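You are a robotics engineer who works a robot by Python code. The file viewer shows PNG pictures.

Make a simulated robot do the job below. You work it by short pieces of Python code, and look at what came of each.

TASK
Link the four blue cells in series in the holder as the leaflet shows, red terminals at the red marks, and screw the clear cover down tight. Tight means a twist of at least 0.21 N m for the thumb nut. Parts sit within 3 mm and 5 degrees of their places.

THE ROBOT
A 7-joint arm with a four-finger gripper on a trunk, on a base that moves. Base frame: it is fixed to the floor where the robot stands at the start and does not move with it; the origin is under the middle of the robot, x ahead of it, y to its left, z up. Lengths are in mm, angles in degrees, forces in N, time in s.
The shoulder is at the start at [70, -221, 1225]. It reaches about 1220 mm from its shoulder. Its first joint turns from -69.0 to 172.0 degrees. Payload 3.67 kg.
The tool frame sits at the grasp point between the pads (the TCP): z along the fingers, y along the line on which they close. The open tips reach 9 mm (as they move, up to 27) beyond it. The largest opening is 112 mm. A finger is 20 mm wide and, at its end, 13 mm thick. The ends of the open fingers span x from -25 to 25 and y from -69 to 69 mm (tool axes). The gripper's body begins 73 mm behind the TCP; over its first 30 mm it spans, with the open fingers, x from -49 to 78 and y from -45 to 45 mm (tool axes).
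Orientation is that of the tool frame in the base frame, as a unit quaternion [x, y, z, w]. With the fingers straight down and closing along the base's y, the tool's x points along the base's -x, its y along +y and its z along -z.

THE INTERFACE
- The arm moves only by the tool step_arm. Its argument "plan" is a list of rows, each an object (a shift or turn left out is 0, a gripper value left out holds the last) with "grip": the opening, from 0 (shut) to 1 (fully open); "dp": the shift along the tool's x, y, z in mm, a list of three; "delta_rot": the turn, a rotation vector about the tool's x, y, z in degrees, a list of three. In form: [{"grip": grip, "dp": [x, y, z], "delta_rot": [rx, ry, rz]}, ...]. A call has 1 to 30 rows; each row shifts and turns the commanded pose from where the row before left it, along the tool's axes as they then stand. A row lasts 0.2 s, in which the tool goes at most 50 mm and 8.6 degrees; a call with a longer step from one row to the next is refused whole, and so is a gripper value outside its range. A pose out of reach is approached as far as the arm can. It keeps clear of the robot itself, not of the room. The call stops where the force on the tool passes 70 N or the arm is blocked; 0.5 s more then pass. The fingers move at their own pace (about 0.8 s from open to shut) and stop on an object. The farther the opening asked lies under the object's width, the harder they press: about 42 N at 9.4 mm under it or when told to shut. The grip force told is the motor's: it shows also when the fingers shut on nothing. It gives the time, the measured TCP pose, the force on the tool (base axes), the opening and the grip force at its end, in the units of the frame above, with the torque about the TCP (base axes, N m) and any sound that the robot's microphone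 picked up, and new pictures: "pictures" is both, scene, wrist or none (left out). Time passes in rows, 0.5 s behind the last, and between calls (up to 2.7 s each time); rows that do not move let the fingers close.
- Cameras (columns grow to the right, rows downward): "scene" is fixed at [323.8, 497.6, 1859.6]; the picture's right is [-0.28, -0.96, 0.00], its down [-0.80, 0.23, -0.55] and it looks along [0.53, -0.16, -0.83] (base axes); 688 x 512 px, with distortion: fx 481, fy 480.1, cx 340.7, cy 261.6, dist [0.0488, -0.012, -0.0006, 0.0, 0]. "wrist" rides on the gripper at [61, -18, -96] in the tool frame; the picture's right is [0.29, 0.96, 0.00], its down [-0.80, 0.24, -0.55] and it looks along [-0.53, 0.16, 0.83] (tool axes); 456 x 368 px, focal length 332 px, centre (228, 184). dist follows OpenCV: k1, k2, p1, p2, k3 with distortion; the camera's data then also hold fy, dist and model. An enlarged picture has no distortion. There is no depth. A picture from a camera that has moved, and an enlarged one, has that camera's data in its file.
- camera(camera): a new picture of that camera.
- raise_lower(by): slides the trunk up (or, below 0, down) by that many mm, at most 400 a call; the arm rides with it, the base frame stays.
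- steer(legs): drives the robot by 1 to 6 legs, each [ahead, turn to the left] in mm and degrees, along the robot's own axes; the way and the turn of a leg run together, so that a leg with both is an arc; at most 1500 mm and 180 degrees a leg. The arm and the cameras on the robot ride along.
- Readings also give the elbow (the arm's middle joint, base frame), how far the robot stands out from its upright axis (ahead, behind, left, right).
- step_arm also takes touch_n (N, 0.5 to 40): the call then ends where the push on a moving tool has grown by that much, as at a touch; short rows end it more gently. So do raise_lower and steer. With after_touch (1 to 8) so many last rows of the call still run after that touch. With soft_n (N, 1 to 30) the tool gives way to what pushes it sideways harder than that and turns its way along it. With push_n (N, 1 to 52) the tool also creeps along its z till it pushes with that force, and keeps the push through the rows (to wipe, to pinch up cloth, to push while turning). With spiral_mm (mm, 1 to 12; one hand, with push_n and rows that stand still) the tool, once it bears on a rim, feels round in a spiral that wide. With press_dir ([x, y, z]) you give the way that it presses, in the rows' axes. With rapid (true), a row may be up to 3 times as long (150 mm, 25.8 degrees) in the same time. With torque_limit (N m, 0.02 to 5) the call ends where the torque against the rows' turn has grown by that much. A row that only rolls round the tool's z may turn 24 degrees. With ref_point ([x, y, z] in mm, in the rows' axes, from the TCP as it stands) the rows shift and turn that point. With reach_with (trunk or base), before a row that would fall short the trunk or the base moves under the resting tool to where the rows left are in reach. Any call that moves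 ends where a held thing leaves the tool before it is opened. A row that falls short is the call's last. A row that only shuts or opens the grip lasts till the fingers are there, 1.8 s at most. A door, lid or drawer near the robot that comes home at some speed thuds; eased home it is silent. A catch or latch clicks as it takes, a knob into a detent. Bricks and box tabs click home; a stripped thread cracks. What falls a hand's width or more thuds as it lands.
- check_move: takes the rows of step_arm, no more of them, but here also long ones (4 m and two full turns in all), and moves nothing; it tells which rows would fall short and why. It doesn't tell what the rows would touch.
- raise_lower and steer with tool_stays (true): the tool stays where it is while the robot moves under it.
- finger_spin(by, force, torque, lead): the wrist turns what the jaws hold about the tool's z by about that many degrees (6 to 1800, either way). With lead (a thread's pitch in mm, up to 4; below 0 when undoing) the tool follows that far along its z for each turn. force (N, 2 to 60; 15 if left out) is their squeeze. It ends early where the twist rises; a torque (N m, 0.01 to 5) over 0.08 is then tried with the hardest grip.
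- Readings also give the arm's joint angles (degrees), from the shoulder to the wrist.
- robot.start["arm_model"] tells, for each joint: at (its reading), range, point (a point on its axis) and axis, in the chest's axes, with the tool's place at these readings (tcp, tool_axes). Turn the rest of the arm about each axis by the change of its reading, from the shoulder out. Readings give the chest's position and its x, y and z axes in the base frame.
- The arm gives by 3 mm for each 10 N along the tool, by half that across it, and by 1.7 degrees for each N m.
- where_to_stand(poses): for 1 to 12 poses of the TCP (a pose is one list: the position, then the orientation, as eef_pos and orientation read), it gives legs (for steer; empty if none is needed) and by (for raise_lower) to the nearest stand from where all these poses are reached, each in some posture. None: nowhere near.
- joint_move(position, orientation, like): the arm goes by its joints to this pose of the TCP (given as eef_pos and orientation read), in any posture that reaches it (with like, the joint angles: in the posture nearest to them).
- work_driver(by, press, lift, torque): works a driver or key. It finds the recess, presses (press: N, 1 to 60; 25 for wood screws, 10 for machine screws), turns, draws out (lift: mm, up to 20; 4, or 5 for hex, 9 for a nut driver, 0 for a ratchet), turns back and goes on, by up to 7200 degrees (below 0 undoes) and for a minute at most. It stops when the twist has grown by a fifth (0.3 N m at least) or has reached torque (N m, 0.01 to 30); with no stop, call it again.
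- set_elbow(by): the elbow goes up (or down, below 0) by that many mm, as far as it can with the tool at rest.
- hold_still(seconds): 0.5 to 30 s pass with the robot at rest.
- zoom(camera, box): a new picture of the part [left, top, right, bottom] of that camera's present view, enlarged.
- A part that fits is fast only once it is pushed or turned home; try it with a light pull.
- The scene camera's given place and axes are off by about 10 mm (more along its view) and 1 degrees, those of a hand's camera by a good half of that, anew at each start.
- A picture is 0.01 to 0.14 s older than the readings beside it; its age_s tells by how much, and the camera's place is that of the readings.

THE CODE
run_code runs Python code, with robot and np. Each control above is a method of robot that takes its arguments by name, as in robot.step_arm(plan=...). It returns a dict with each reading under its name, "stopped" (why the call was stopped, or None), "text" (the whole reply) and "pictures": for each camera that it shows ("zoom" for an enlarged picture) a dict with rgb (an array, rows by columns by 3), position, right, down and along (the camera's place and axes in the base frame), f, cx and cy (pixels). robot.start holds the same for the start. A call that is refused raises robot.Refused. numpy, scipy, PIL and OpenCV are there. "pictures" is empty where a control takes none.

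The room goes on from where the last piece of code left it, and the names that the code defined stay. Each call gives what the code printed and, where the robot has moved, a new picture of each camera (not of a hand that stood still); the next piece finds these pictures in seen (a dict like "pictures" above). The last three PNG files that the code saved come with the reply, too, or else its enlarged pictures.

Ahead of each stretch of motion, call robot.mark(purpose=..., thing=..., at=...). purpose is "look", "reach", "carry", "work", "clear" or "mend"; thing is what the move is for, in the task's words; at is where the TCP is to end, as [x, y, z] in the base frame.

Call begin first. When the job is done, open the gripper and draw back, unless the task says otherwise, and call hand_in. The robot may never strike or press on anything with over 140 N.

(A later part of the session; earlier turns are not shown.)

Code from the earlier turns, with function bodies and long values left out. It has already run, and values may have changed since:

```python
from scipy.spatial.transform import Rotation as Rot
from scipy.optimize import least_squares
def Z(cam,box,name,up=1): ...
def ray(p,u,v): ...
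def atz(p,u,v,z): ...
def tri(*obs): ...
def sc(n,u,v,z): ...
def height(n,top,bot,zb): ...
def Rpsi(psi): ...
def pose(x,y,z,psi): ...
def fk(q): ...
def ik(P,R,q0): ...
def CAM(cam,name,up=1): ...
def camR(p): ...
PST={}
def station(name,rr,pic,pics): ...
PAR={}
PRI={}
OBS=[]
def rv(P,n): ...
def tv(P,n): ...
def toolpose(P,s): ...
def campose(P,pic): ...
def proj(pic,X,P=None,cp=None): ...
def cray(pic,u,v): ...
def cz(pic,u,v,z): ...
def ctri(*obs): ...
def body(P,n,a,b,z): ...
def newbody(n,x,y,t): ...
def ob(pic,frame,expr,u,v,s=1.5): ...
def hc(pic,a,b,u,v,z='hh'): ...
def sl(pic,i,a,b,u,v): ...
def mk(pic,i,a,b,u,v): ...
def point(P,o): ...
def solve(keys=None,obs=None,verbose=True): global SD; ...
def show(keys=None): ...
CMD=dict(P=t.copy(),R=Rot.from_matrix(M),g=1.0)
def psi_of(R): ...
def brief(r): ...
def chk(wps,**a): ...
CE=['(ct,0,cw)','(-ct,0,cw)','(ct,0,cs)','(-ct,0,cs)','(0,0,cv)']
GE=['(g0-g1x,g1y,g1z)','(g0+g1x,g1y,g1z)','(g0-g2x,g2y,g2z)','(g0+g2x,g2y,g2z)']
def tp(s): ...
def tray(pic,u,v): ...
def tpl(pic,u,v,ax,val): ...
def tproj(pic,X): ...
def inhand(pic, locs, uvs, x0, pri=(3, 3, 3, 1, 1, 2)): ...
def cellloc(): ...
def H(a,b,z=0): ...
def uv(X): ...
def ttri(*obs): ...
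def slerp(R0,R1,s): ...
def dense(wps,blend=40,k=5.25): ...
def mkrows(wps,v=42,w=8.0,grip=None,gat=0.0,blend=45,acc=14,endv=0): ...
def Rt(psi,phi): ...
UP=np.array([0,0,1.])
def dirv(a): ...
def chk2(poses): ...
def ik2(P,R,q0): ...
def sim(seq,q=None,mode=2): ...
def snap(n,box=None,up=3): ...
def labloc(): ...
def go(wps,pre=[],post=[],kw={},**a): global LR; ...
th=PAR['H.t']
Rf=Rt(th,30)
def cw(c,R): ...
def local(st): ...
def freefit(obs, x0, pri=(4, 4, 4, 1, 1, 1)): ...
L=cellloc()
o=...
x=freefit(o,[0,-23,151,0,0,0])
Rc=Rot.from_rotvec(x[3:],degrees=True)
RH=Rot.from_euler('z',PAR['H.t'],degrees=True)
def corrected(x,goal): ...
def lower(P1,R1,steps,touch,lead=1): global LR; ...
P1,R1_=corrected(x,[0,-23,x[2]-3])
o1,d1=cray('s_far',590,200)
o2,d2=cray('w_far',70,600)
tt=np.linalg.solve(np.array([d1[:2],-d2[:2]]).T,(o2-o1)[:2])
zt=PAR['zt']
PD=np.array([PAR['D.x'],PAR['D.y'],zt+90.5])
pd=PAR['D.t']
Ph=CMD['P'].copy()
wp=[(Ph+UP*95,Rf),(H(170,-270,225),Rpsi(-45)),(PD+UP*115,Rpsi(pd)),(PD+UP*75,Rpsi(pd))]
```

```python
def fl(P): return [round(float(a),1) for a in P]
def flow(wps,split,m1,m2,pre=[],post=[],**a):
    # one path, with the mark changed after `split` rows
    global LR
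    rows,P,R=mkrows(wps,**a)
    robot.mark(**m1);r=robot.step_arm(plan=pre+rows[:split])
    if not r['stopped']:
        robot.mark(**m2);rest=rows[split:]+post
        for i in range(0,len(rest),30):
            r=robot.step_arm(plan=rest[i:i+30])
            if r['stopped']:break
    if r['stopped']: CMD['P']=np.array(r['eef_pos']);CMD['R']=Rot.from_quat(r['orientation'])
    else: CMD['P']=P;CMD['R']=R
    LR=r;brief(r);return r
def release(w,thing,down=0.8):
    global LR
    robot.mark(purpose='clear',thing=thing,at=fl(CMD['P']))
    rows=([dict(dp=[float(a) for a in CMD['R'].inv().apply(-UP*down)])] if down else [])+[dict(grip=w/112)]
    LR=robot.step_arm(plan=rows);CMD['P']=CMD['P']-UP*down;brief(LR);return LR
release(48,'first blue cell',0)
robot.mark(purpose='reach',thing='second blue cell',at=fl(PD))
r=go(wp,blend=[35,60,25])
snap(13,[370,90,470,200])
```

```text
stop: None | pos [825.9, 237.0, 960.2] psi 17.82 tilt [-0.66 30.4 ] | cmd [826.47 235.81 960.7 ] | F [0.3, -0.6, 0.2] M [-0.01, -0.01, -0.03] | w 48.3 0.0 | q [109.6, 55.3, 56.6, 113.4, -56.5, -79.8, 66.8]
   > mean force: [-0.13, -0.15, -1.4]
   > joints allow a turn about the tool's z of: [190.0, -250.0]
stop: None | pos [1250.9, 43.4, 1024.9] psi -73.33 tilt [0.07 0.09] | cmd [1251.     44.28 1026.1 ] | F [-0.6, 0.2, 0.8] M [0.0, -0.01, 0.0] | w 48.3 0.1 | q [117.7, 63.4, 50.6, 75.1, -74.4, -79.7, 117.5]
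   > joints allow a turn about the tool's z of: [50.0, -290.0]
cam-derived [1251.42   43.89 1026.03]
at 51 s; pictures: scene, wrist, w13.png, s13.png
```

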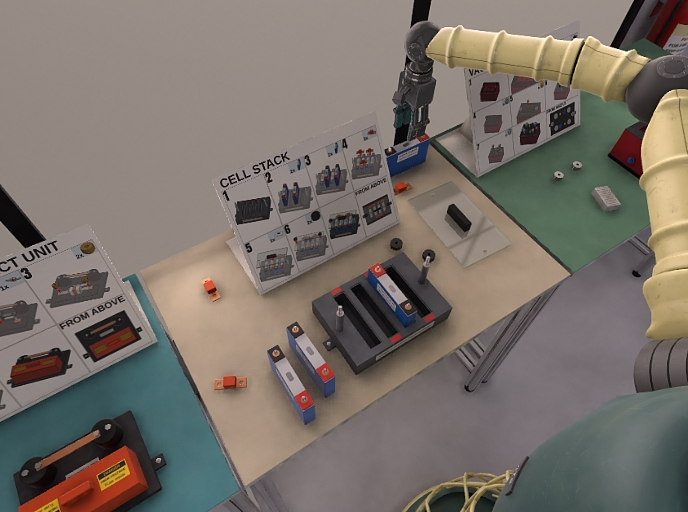

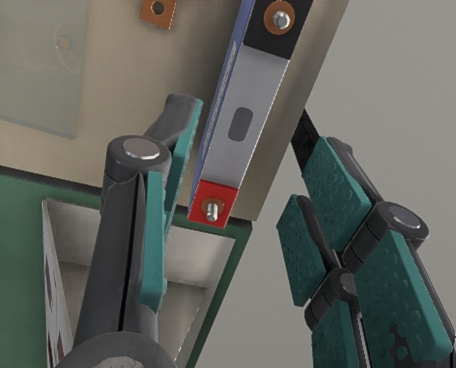

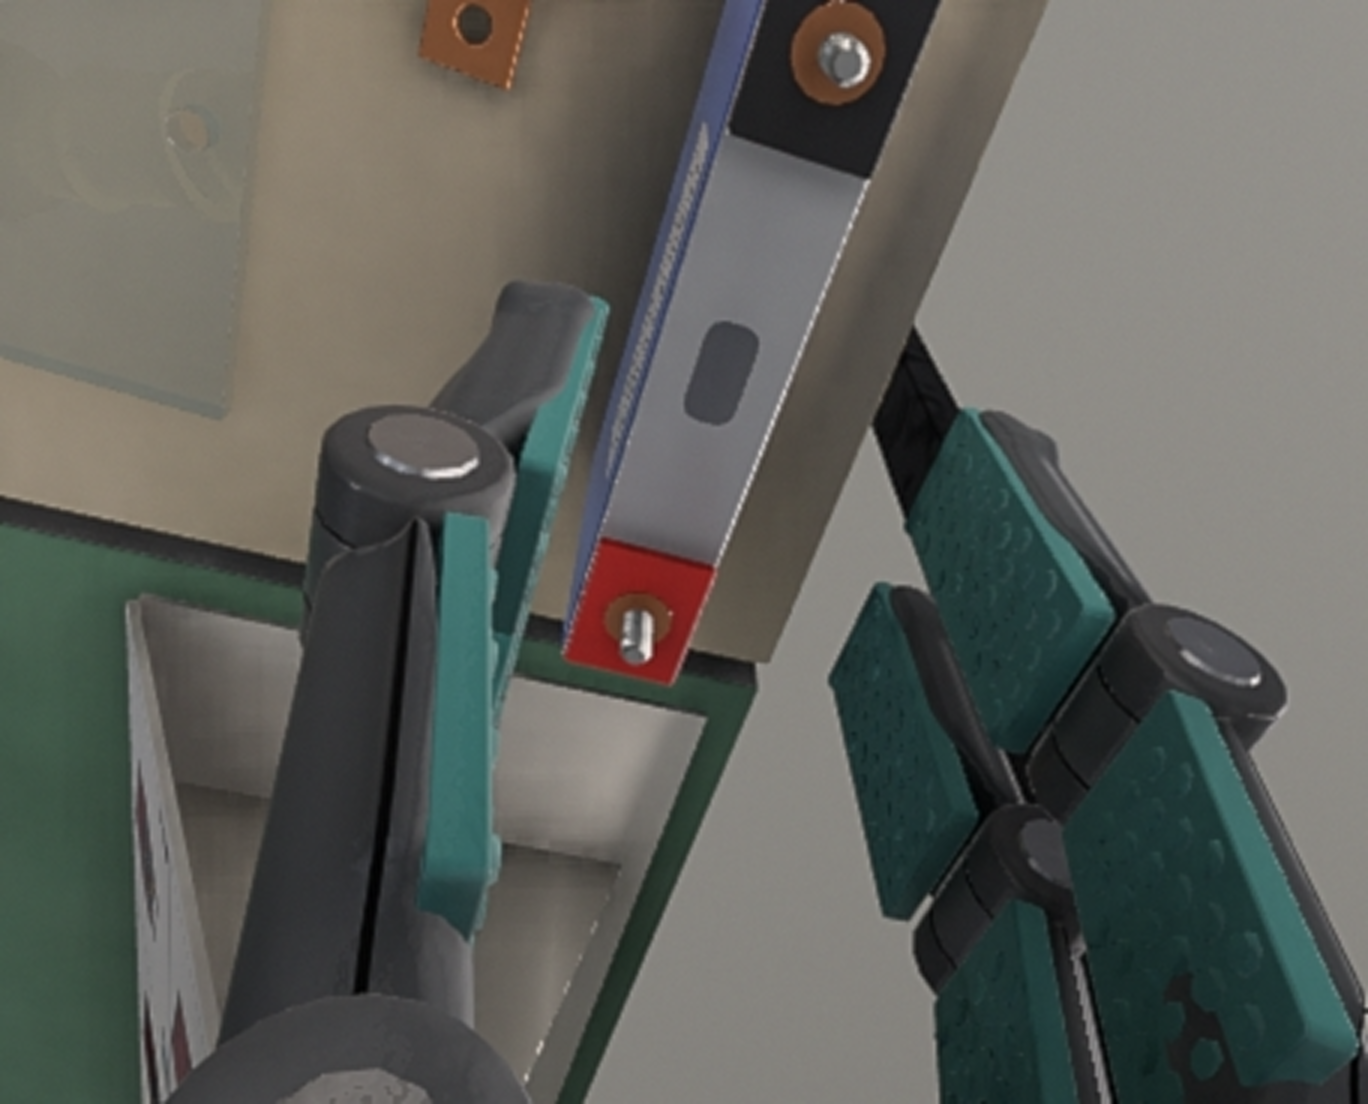

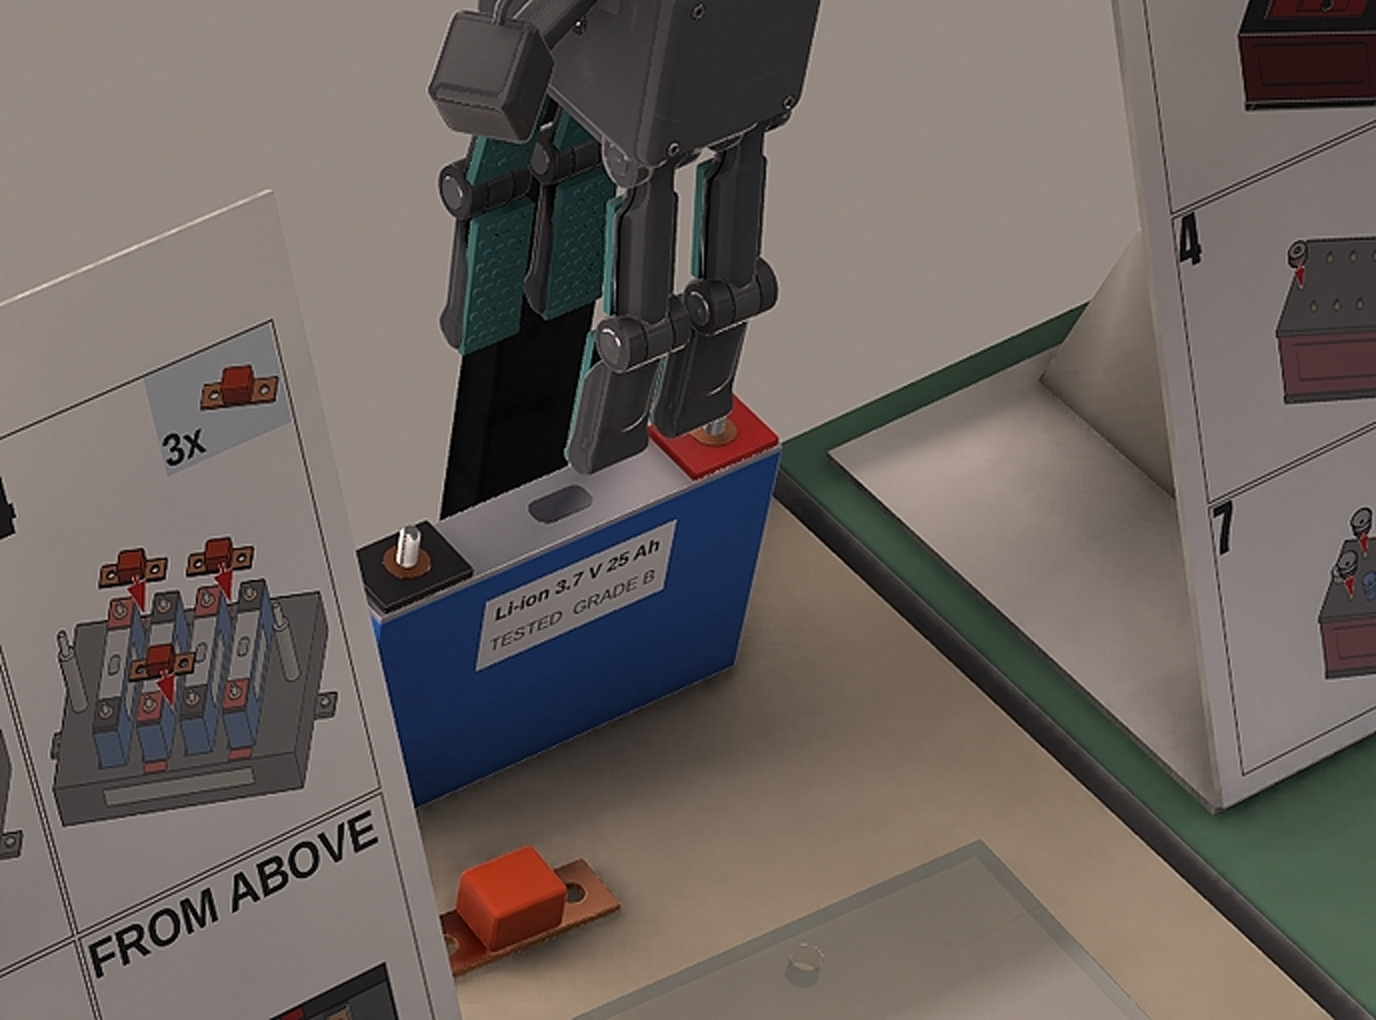

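```python
for e,q in zip(CE,[(638,618),(838,52),(637,652),(847,66),(721,373)]): ob('w13','D',e,*q)
ob('w13','L3','(-pit/2,0,lt)',473,22);ob('w13','L3','(-la,lb,lt)',418,58);ob('w13','L3','(-la,-lb,lt)',508,90)
ob('s13','L3','(-la,-lb,lt)',583,857);ob('s13','L3','(-la,lb,lt)',622,904)
for e,q in [('(g1x,-g1y,g1z)',(699,11)),('(g2x,-g2y,g2z)',(674,149)),('(-g2x,-g2y,g2z)',(789,102))]: ob('s13','T',e,*q)
solve();tp('t13');show(['zt','D.x','D.y','D.t','L3.x','L3.y','L3.t','H.x','H.y','H.t'])
zt=PAR['zt'];PD=np.array([PAR['D.x'],PAR['D.y'],zt+90.5-5.5]);pd=PAR['D.t']
r=go([(PD,Rpsi(pd))],v=28,acc=10,post=[dict(grip=14.5/112),{},{}])
if not r['stopped'] and r['gripper_force']>30:
    CAM('wrist','w14pre',2)
    robot.mark(purpose='carry',thing='second blue cell',at=fl(H(0,69,95)))
    r=go([(PD+UP*14,Rpsi(pd))],v=7,acc=5)
snap(14)
```

```text
rms 0.59
  out s9 U (cs-45.3,0,74+ct) [1.3 6.5]
t13 [1251.37   43.89 1025.8 ] psi -73.32 tilt [0.06 0.06] cmd [1251.     44.28 1026.1 ] -73.36
zt=860.57±0.66; D.x=1251.17±0.57; D.y=43.95±0.51; D.t=-73.56±0.16; L3.x=1172.10±0.62; L3.y=75.99±0.50; L3.t=104.02±0.69; H.x=805.66±0.28; H.y=253.51±0.26; H.t=17.85±0.05
stop: None | pos [1251.4, 43.2, 944.9] psi -73.83 tilt [0.3  0.21] | cmd [1251.17   43.95  945.57] | F [0.0, 0.2, 0.3] M [-0.24, -0.08, -0.07] | w 26.7 41.9 | q [111.9, 62.8, 49.2, 74.7, -74.1, -72.8, 117.8]
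   > mean force: [0.52, -0.64, 0.55]
   > joints allow a turn about the tool's z of: [50.0, -290.0]
stop: None | pos [1250.1, 44.5, 959.3] psi -73.83 tilt [0.3  0.21] | cmd [1251.17   43.95  959.57] | F [0.0, -0.6, -6.4] M [0.01, 0.03, 0.0] | w 26.2 41.7 | q [113.9, 62.8, 48.8, 75.9, -74.5, -74.1, 119.0]
   > joints allow a turn about the tool's z of: [50.0, -290.0]
cam-derived [1249.86   45.19  960.35]
at 56 s; pictures: scene, wrist, w14pre.png, w14.png
```

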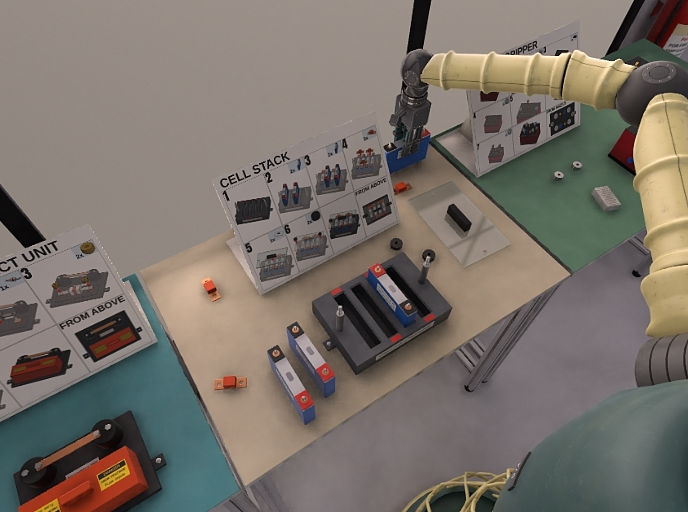

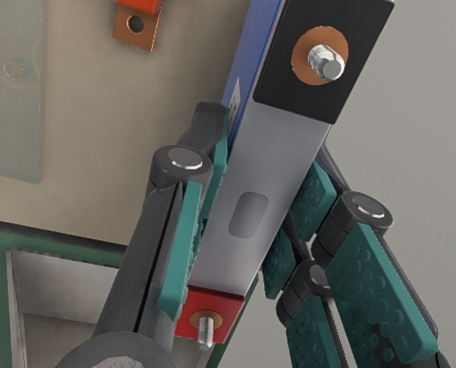

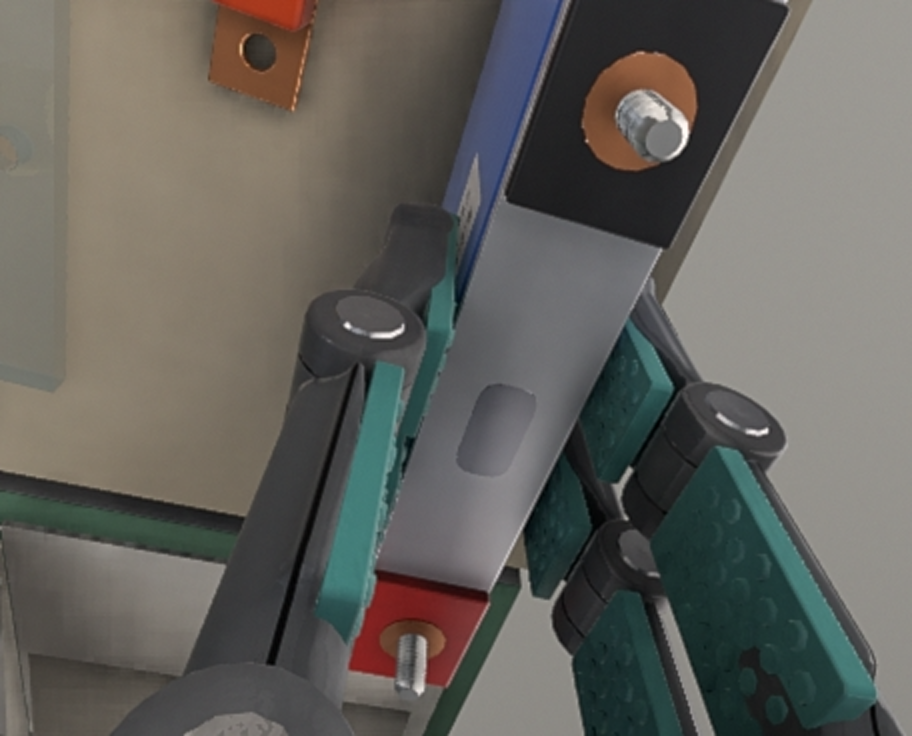

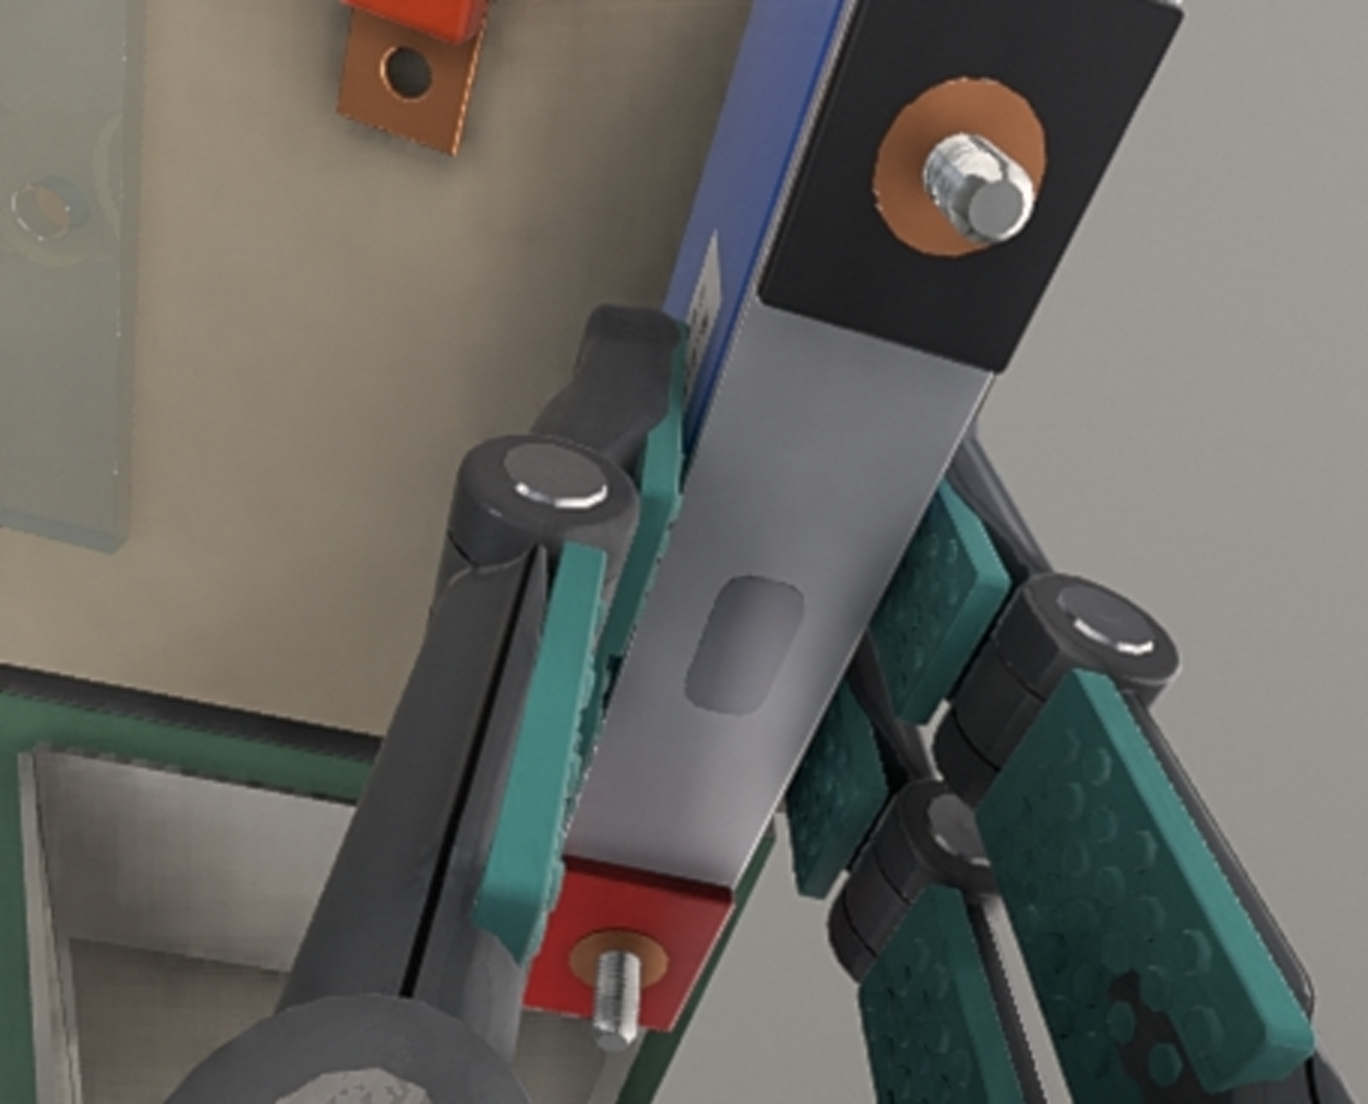

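```python
xh=inhand('w14',cellloc(),[(619,960),(960,167),(614,1042),(995,206),(744,644)],[0,0,-5,0,0,0])
th=PAR['H.t'];Rh=Rpsi(th)
def over(a,b,h,x,R): return H(a,b,h)-R.apply(x[:3])
Pov=over(0,69,150,xh,Rh)
wp=[(H(345,-336,175),Rpsi(pd)),(H(140,-310,240),Rpsi(-50)),(H(30,-110,260),Rpsi(0)),(Pov+UP*112,Rh),(Pov,Rh)]
print(len(mkrows(wp,v=38,w=7,acc=10,blend=[45,70,70,35])[0]))
r=go(wp,v=38,w=7,acc=10,blend=[45,70,70,35])
snap(15,[300,255,420,375])
```

```text
inhand [ 0.9  -0.1  -6.44 -0.02 -0.28 -0.14] res [ 0.1  0.7 -0.4  1.   0.2 -1.9  0.6 -1.5 -0.6  2. ]
25
stop: None | pos [784.0, 319.7, 1005.5] psi 17.83 tilt [0. 0.] | cmd [ 785.33  319.55 1004.13] | F [0.7, 0.3, -7.4] M [0.0, -0.01, -0.03] | w 26.2 41.6 | q [117.7, 46.1, 57.7, 125.8, -80.9, -69.9, 92.9]
   > joints allow a turn about the tool's z of: [80.0, -260.0]
cam-derived [ 784.2   319.34 1005.33]
at 62 s; pictures: scene, wrist, w15.png, s15.png
```

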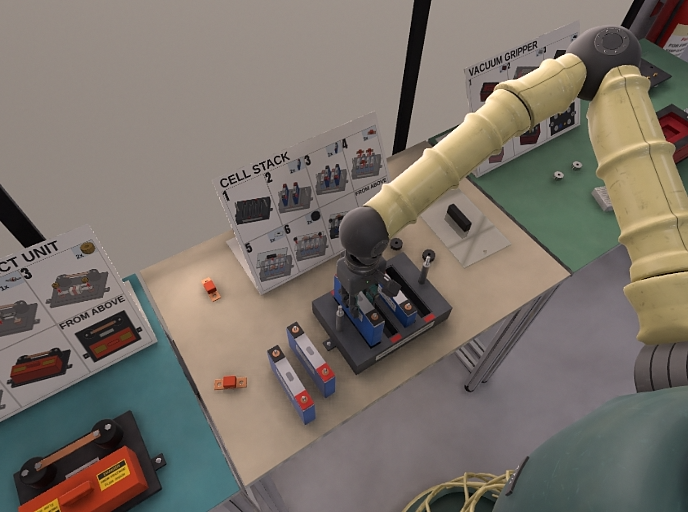

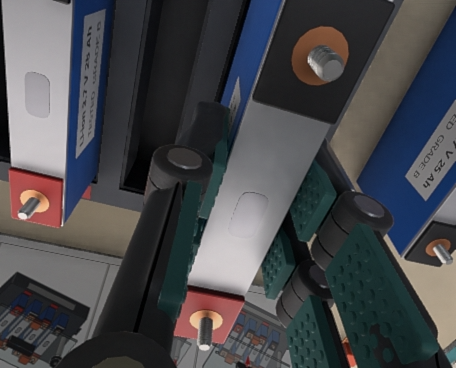

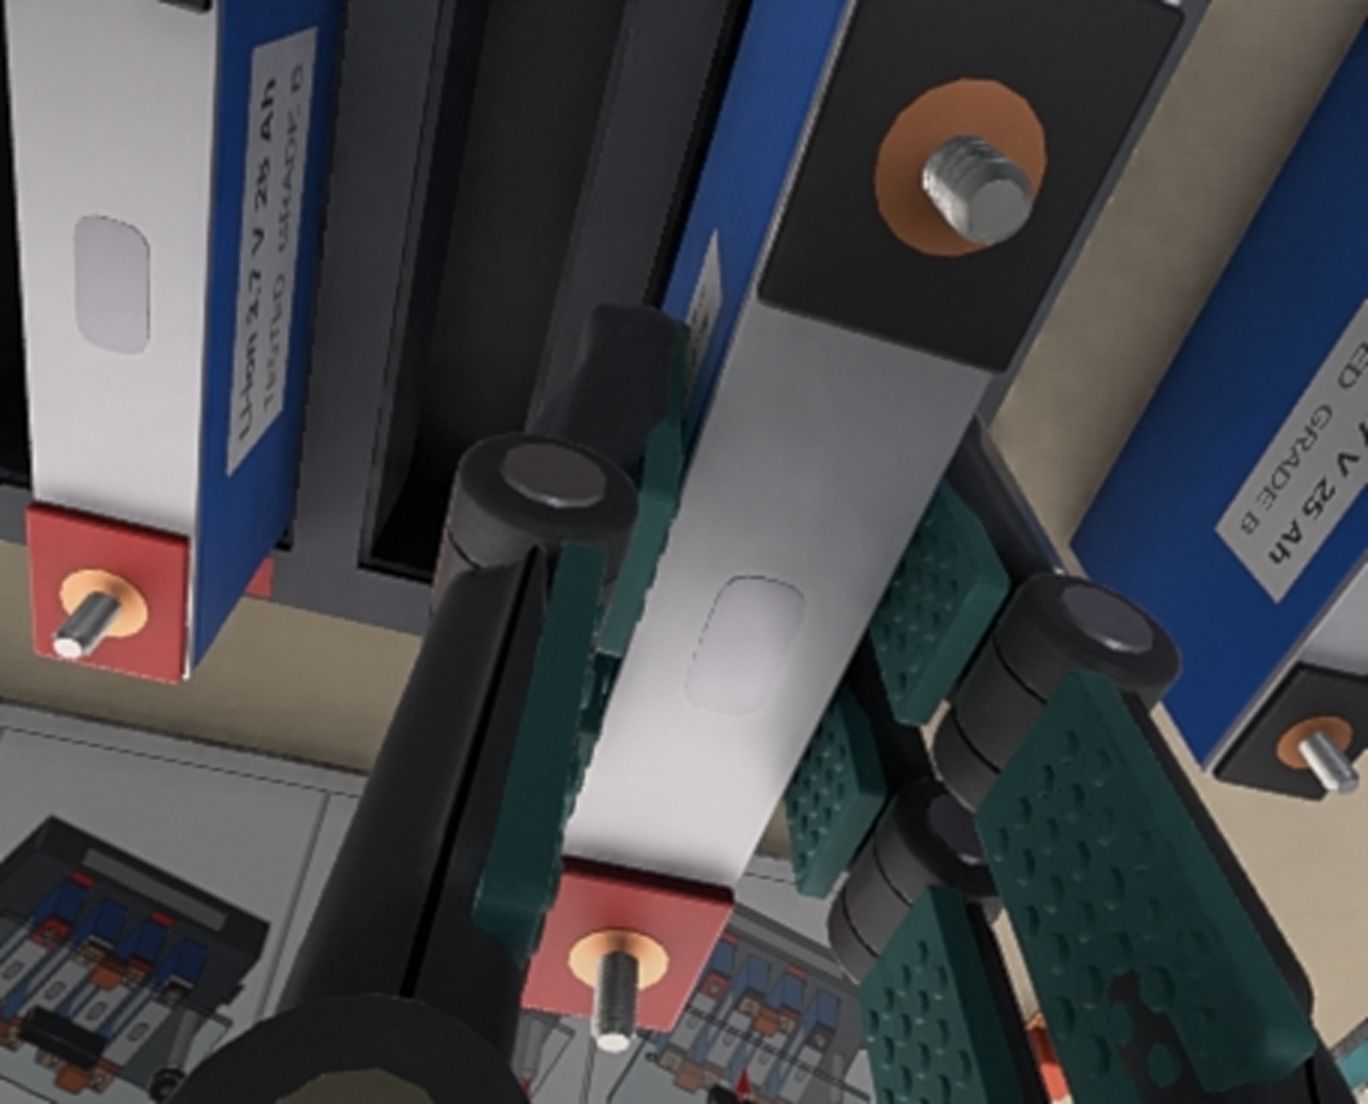

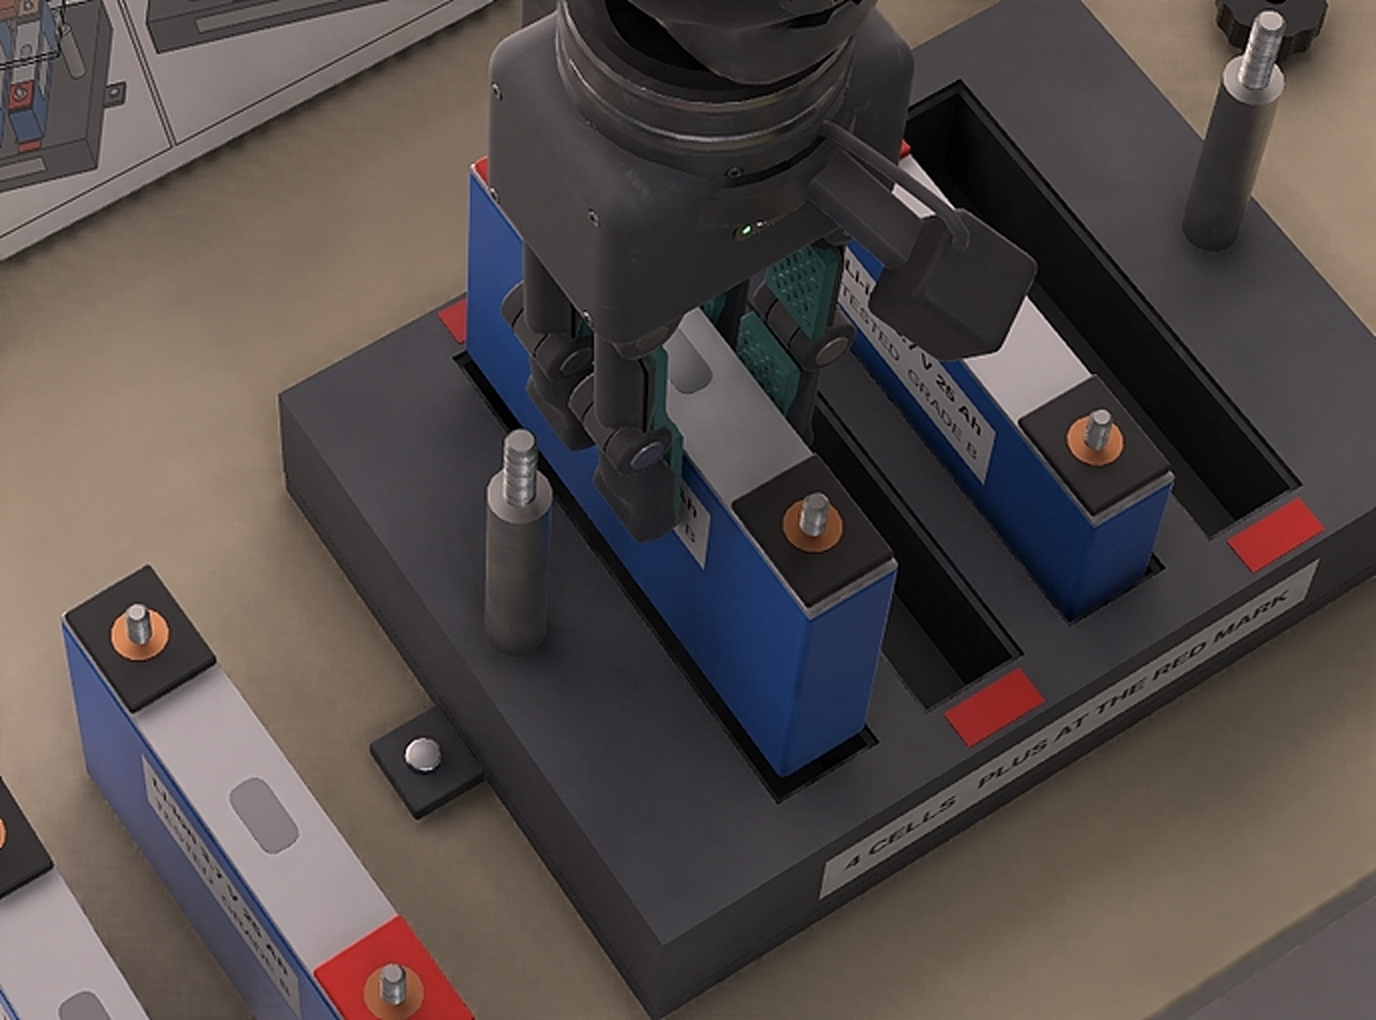

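```python
PAR['fl']=10.;PRI['fl']=(10,2)
def slotbody(i): 
    p=H(0,(2.5-i)*46);newbody(f'S{i}',p[0],p[1],PAR['H.t'])
SE=['(ct,0,cw+fl)','(-ct,0,cw+fl)','(ct,0,cs+fl)','(-ct,0,cs+fl)','(0,0,cv+fl)']
slotbody(3)
ob('w15','S3',SE[0],104,603);ob('w15','S3',SE[2],68,648);ob('w15','S3',SE[4],112,285);ob('s15','S3',SE[1],1095,442);ob('s15','S3',SE[3],1101,418)
sl('w15',2,1,-1,357,566);ob('w15','A',CE[1],1315,742);mk('w15',3,1,1,269,598)
for e,q in zip(GE,[(497,92),(594,217),(494,196),(587,317)]): ob('s15','T',e,*q)
solve();tp('t15');show(['zt','fl','S3.t','H.t']);print(uv([PAR['S3.x'],PAR['S3.y']]))
L=cellloc()
o=[('w15',l,q,2) for l,q in zip(L,[(619,960),(960,167),(614,1042),(995,206),(744,644)])]+[('s15',L[1],(812,526),1.5),('s15',L[3],(816,502),1.5),('s15',(-73.5,12.8,-90),(785,779),2),('s15',(-73.5,-12.8,-90),(864,732),2),('s15',(73.5,12.8,-90),(467,350),2),('s15',(73.5,12.8,0),(470,166),2)]
x=freefit(o,[0,69,151,0,0,0]);Rc=Rot.from_rotvec(x[3:],degrees=True)
print('bottom ends',x[:3]+Rc.apply([[-74,0,-90.5],[74,0,-90.5]]))
```

```text
rms 0.59
  out s9 U (cs-45.3,0,74+ct) [1.4 6.7]
t15 [ 784.39  319.83 1004.8 ] psi 17.90 tilt [-0.1   0.07] cmd [ 785.33  319.55 1004.13] 17.85
zt=860.58±0.66; fl=10.63±0.71; S3.t=17.52±0.19; H.t=17.85±0.05
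[ -0.12 -22.7 ]
pose a,b,h,ra,rb,rz [ -0.76  69.59 150.53   0.26  -0.05   0.16] sd [0.11 0.1  0.21 0.2  0.14 0.1 ] 
 res [ 0.1 -0.3  0.2  0.7 -0.  -2.1  0.8 -0.9 -0.3  1.2  0.8 -0.6  0.8 -0.3 -1.5 -0.2  0.5 -1.9 -0.6 -0.5 -0.4 -0.1]
bottom ends [[-74.69  69.79  59.97]
 [ 73.31  70.21  60.09]]
at 62 s; pictures: none, as the robot has not moved
```

```python
P1,R1_=corrected(x,[0,69,x[2]-3])
r=lower(P1,R1_,[4,4,5,5,5,5,5,5,4,3,2,2,2,2],9)
snap(16,[300,255,420,375])
```

```text
stop: stopped in row 15: the force on the tool changed by as much as was asked; the commanded pose now lies on the row's line, as far along as the tool got | pos [786.3, 318.4, 952.8] psi 17.72 tilt [0. 0.] | cmd [786.24 319.19 952.8 ] | F [-1.3, 0.4, -3.6] M [-0.1, 0.25, 0.15] | w 26.2 41.6 | q [114.4, 45.2, 54.9, 125.4, -85.5, -66.4, 94.3]
   > joints allow a turn about the tool's z of: [80.0, -260.0]
   > stopped in row 15: the force on the tool changed by as much as was asked; the commanded pose now lies on the row's line, as far along as the tool got
cam-derived [785.11 318.98 954.43]
at 65 s; pictures: scene, wrist, w16.png, s16.png
```

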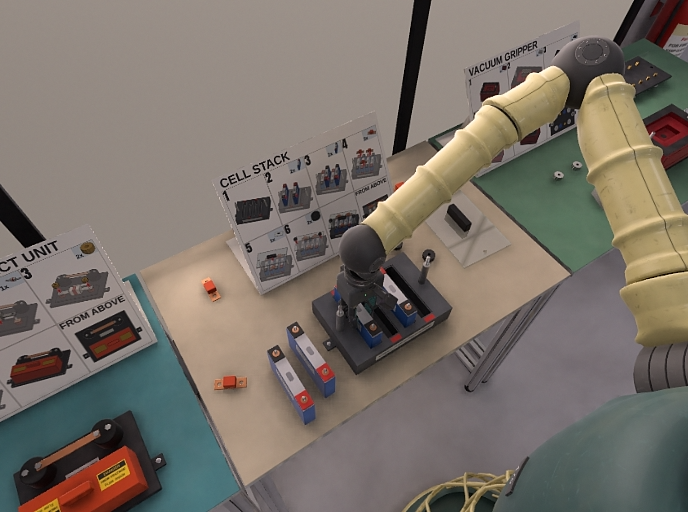

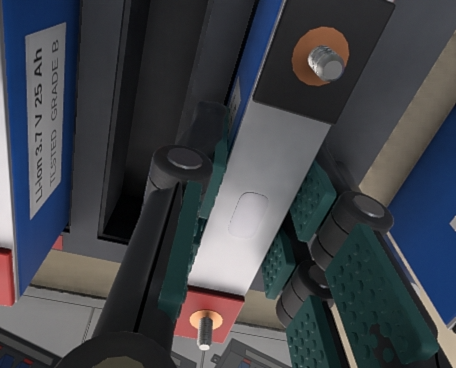

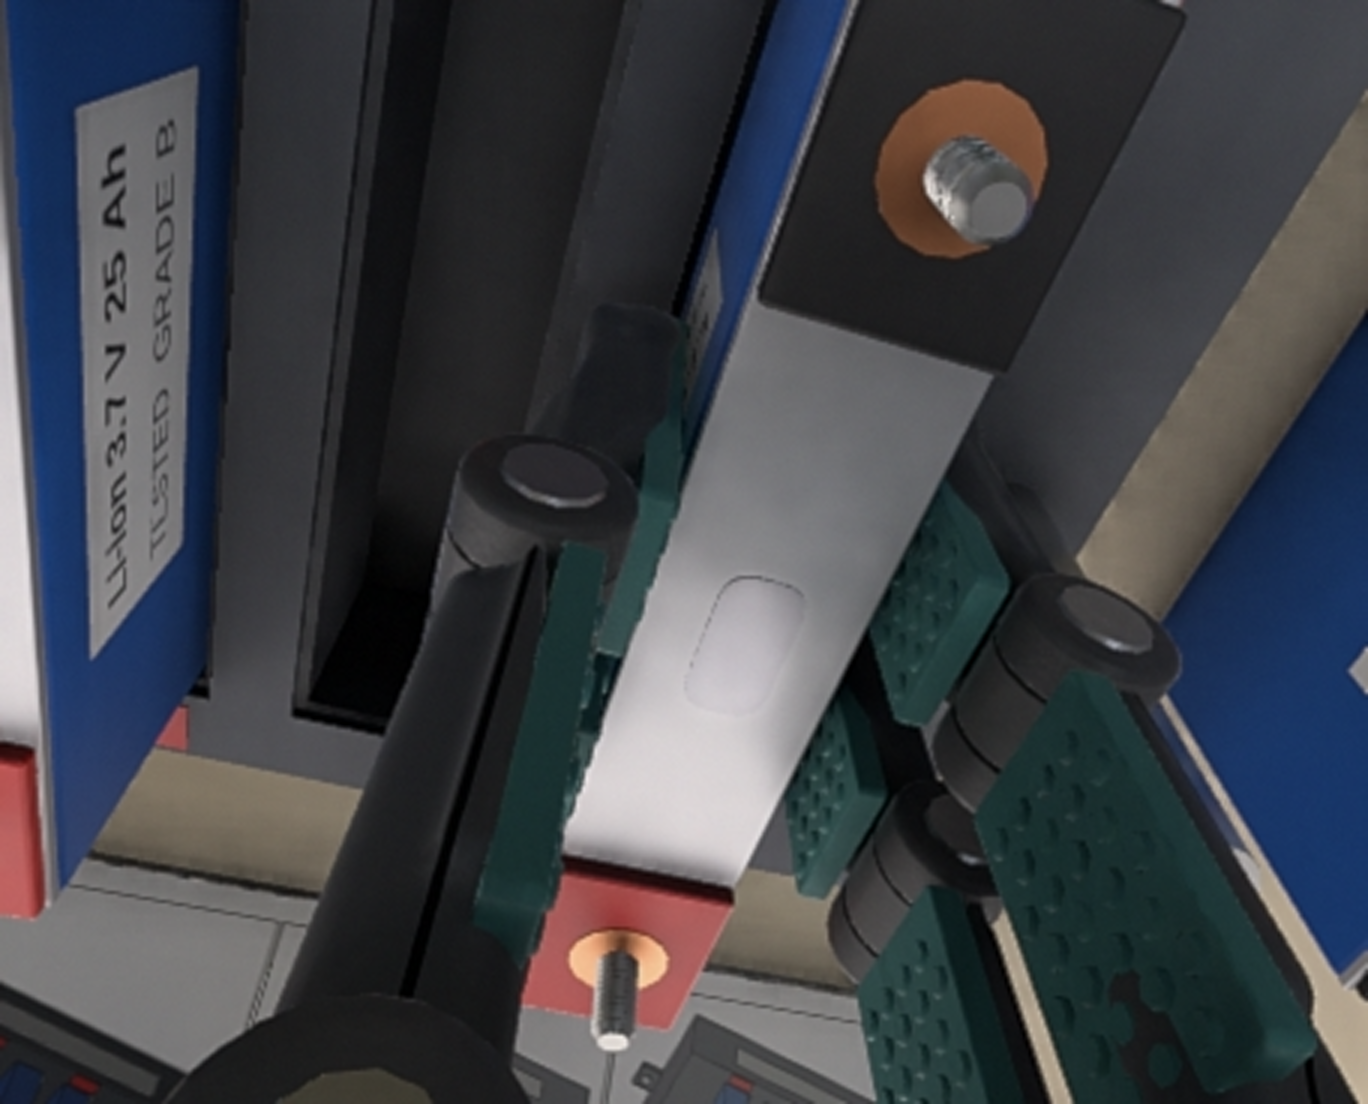

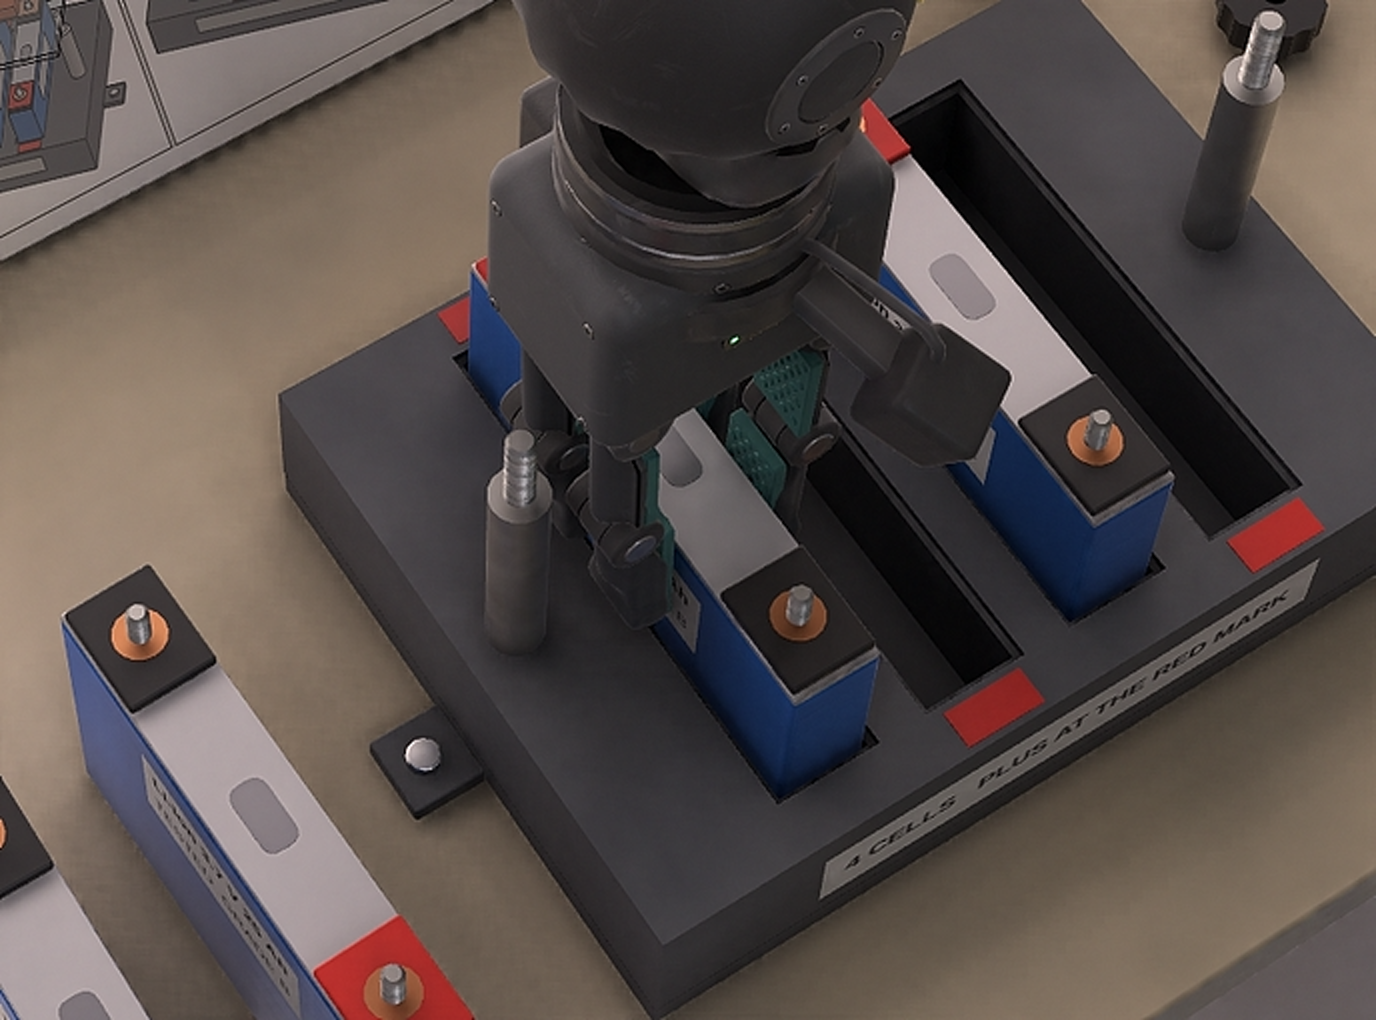

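```python
release(32,'second blue cell',0)
zt=PAR['zt'];PA=np.array([PAR['A.x'],PAR['A.y'],zt+90.5-4]);pa=PAR['A.t']+180
robot.mark(purpose='reach',thing='third blue cell',at=fl(PA))
P0=CMD['P'].copy()
r=go([(np.r_[P0[:2],zt+203],Rh),(np.r_[PA[:2],zt+203],Rpsi(pa)),(PA,Rpsi(pa))],v=36,acc=10,blend=[25,45],grip=43,gat=0.36)
snap(17)
print([(proj('w17',body(PAR,'A',*eval(e,{},PAR)))).round() for e in CE])
```

```text
stop: None | pos [785.8, 318.4, 952.5] psi 17.72 tilt [0. 0.] | cmd [786.24 319.19 952.8 ] | F [-0.8, 0.6, -0.1] M [0.01, -0.02, -0.03] | w 32.4 0.0 | q [114.3, 45.1, 54.9, 125.4, -85.5, -66.3, 94.4]
   > mean force: [-0.36, -0.08, -1.47]
   > joints allow a turn about the tool's z of: [80.0, -260.0]
stop: None | pos [720.0, 438.4, 948.7] psi 19.70 tilt [-0.09 -0.13] | cmd [719.67 438.82 947.08] | F [0.4, 0.2, 1.2] M [0.0, 0.0, 0.0] | w 43.2 0.1 | q [111.5, 28.7, 58.7, 118.1, -82.2, -63.5, 100.8]
   > joints allow a turn about the tool's z of: [70.0, -270.0]
cam-derived [718.88 439.64 949.83]
[array([943., 169.]), array([617., 934.]), array([975., 204.]), array([ 612., 1008.]), array([737., 629.])]
at 69 s; pictures: scene, wrist, w17.png
```

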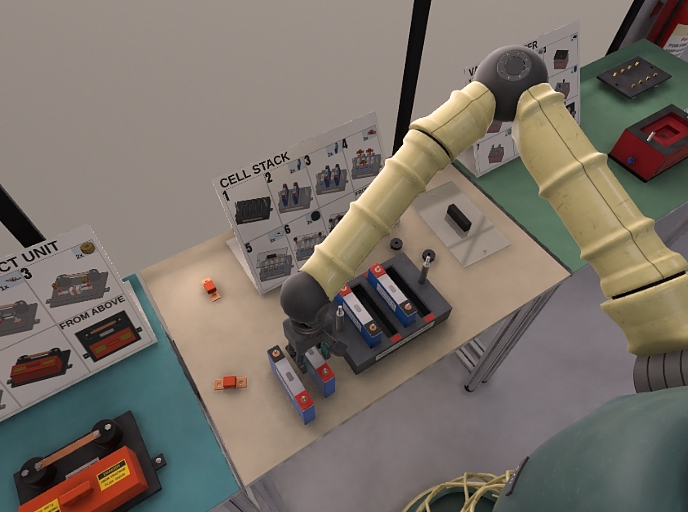

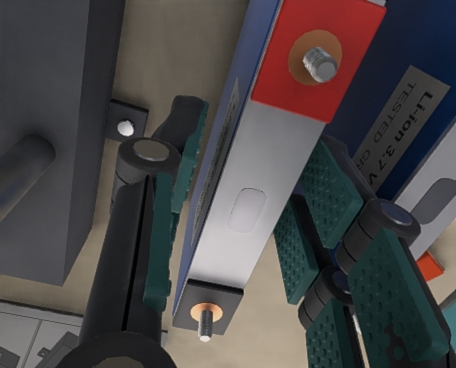

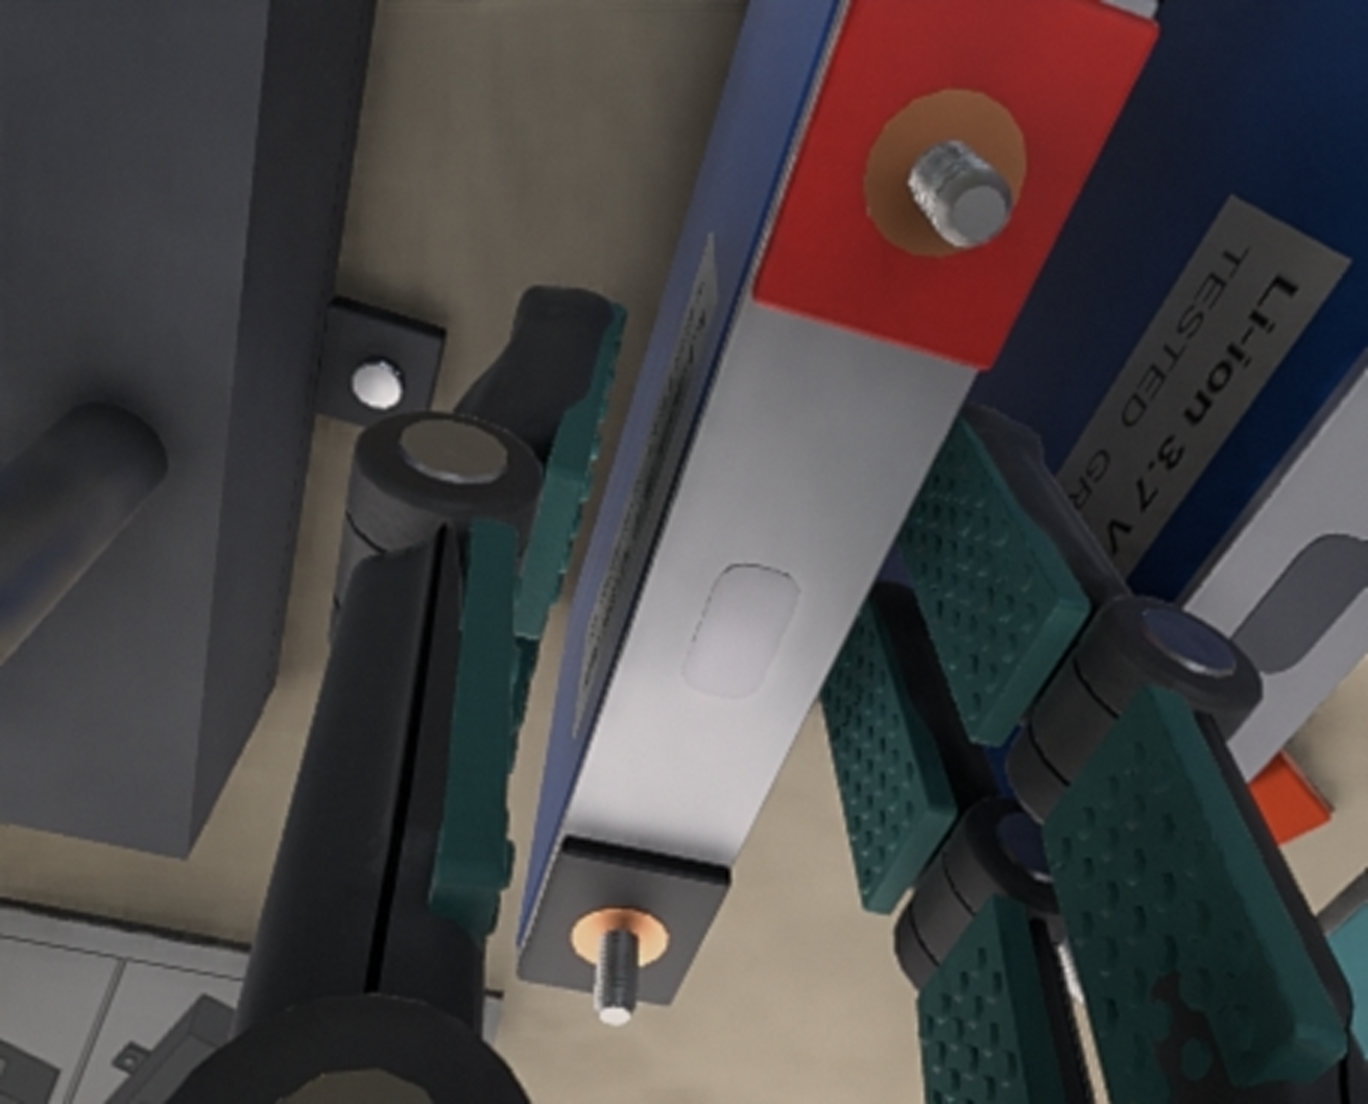

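```python
xh=inhand('w17',cellloc(),[(620,936),(945,172),(614,1015),(978,209),(741,630)],[0,0,-3,0,0,0])
LR=r=robot.step_arm(plan=[dict(grip=14.5/112),{},{}]);brief(r)
assert r['gripper_force']>30 and r['gripper_width']>24
xh[1]=0;Pov=over(0,23,150,xh,Rh)
robot.mark(purpose='carry',thing='third blue cell',at=fl(Pov-UP*50))
r=go([(np.r_[PA[:2],zt+262],Rpsi(pa)),(np.r_[Pov[:2],zt+262],Rh),(Pov,Rh)],v=34,acc=8,blend=[40,40])
snap(18,[305,250,425,370])
```

```text
inhand [-0.34  0.11 -2.01 -0.01  0.01 -0.07] res [-0.2  1.2  0.3  0.5  0.6 -1.9  0.  -0.9 -0.8  1.4]
stop: None | pos [719.9, 438.1, 948.5] psi 19.70 tilt [-0.09 -0.13] | cmd [719.67 438.82 947.08] | F [0.3, 0.0, 1.2] M [0.03, -0.08, 0.02] | w 26.4 42.0 | q [111.5, 28.7, 58.7, 118.1, -82.2, -63.5, 100.8]
   > mean force: [0.2, -0.05, 0.5]
   > joints allow a turn about the tool's z of: [70.0, -270.0]
stop: None | pos [798.6, 275.2, 1008.8] psi 18.06 tilt [-0.15  0.21] | cmd [ 798.23  275.26 1008.57] | F [-0.9, -0.3, -6.9] M [0.0, 0.0, -0.01] | w 26.4 41.8 | q [119.8, 52.1, 56.1, 128.5, -81.3, -71.8, 89.7]
   > joints allow a turn about the tool's z of: [80.0, -260.0]
cam-derived [ 797.28  275.22 1010.93]
at 74 s; pictures: scene, wrist, w18.png, s18.png
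```

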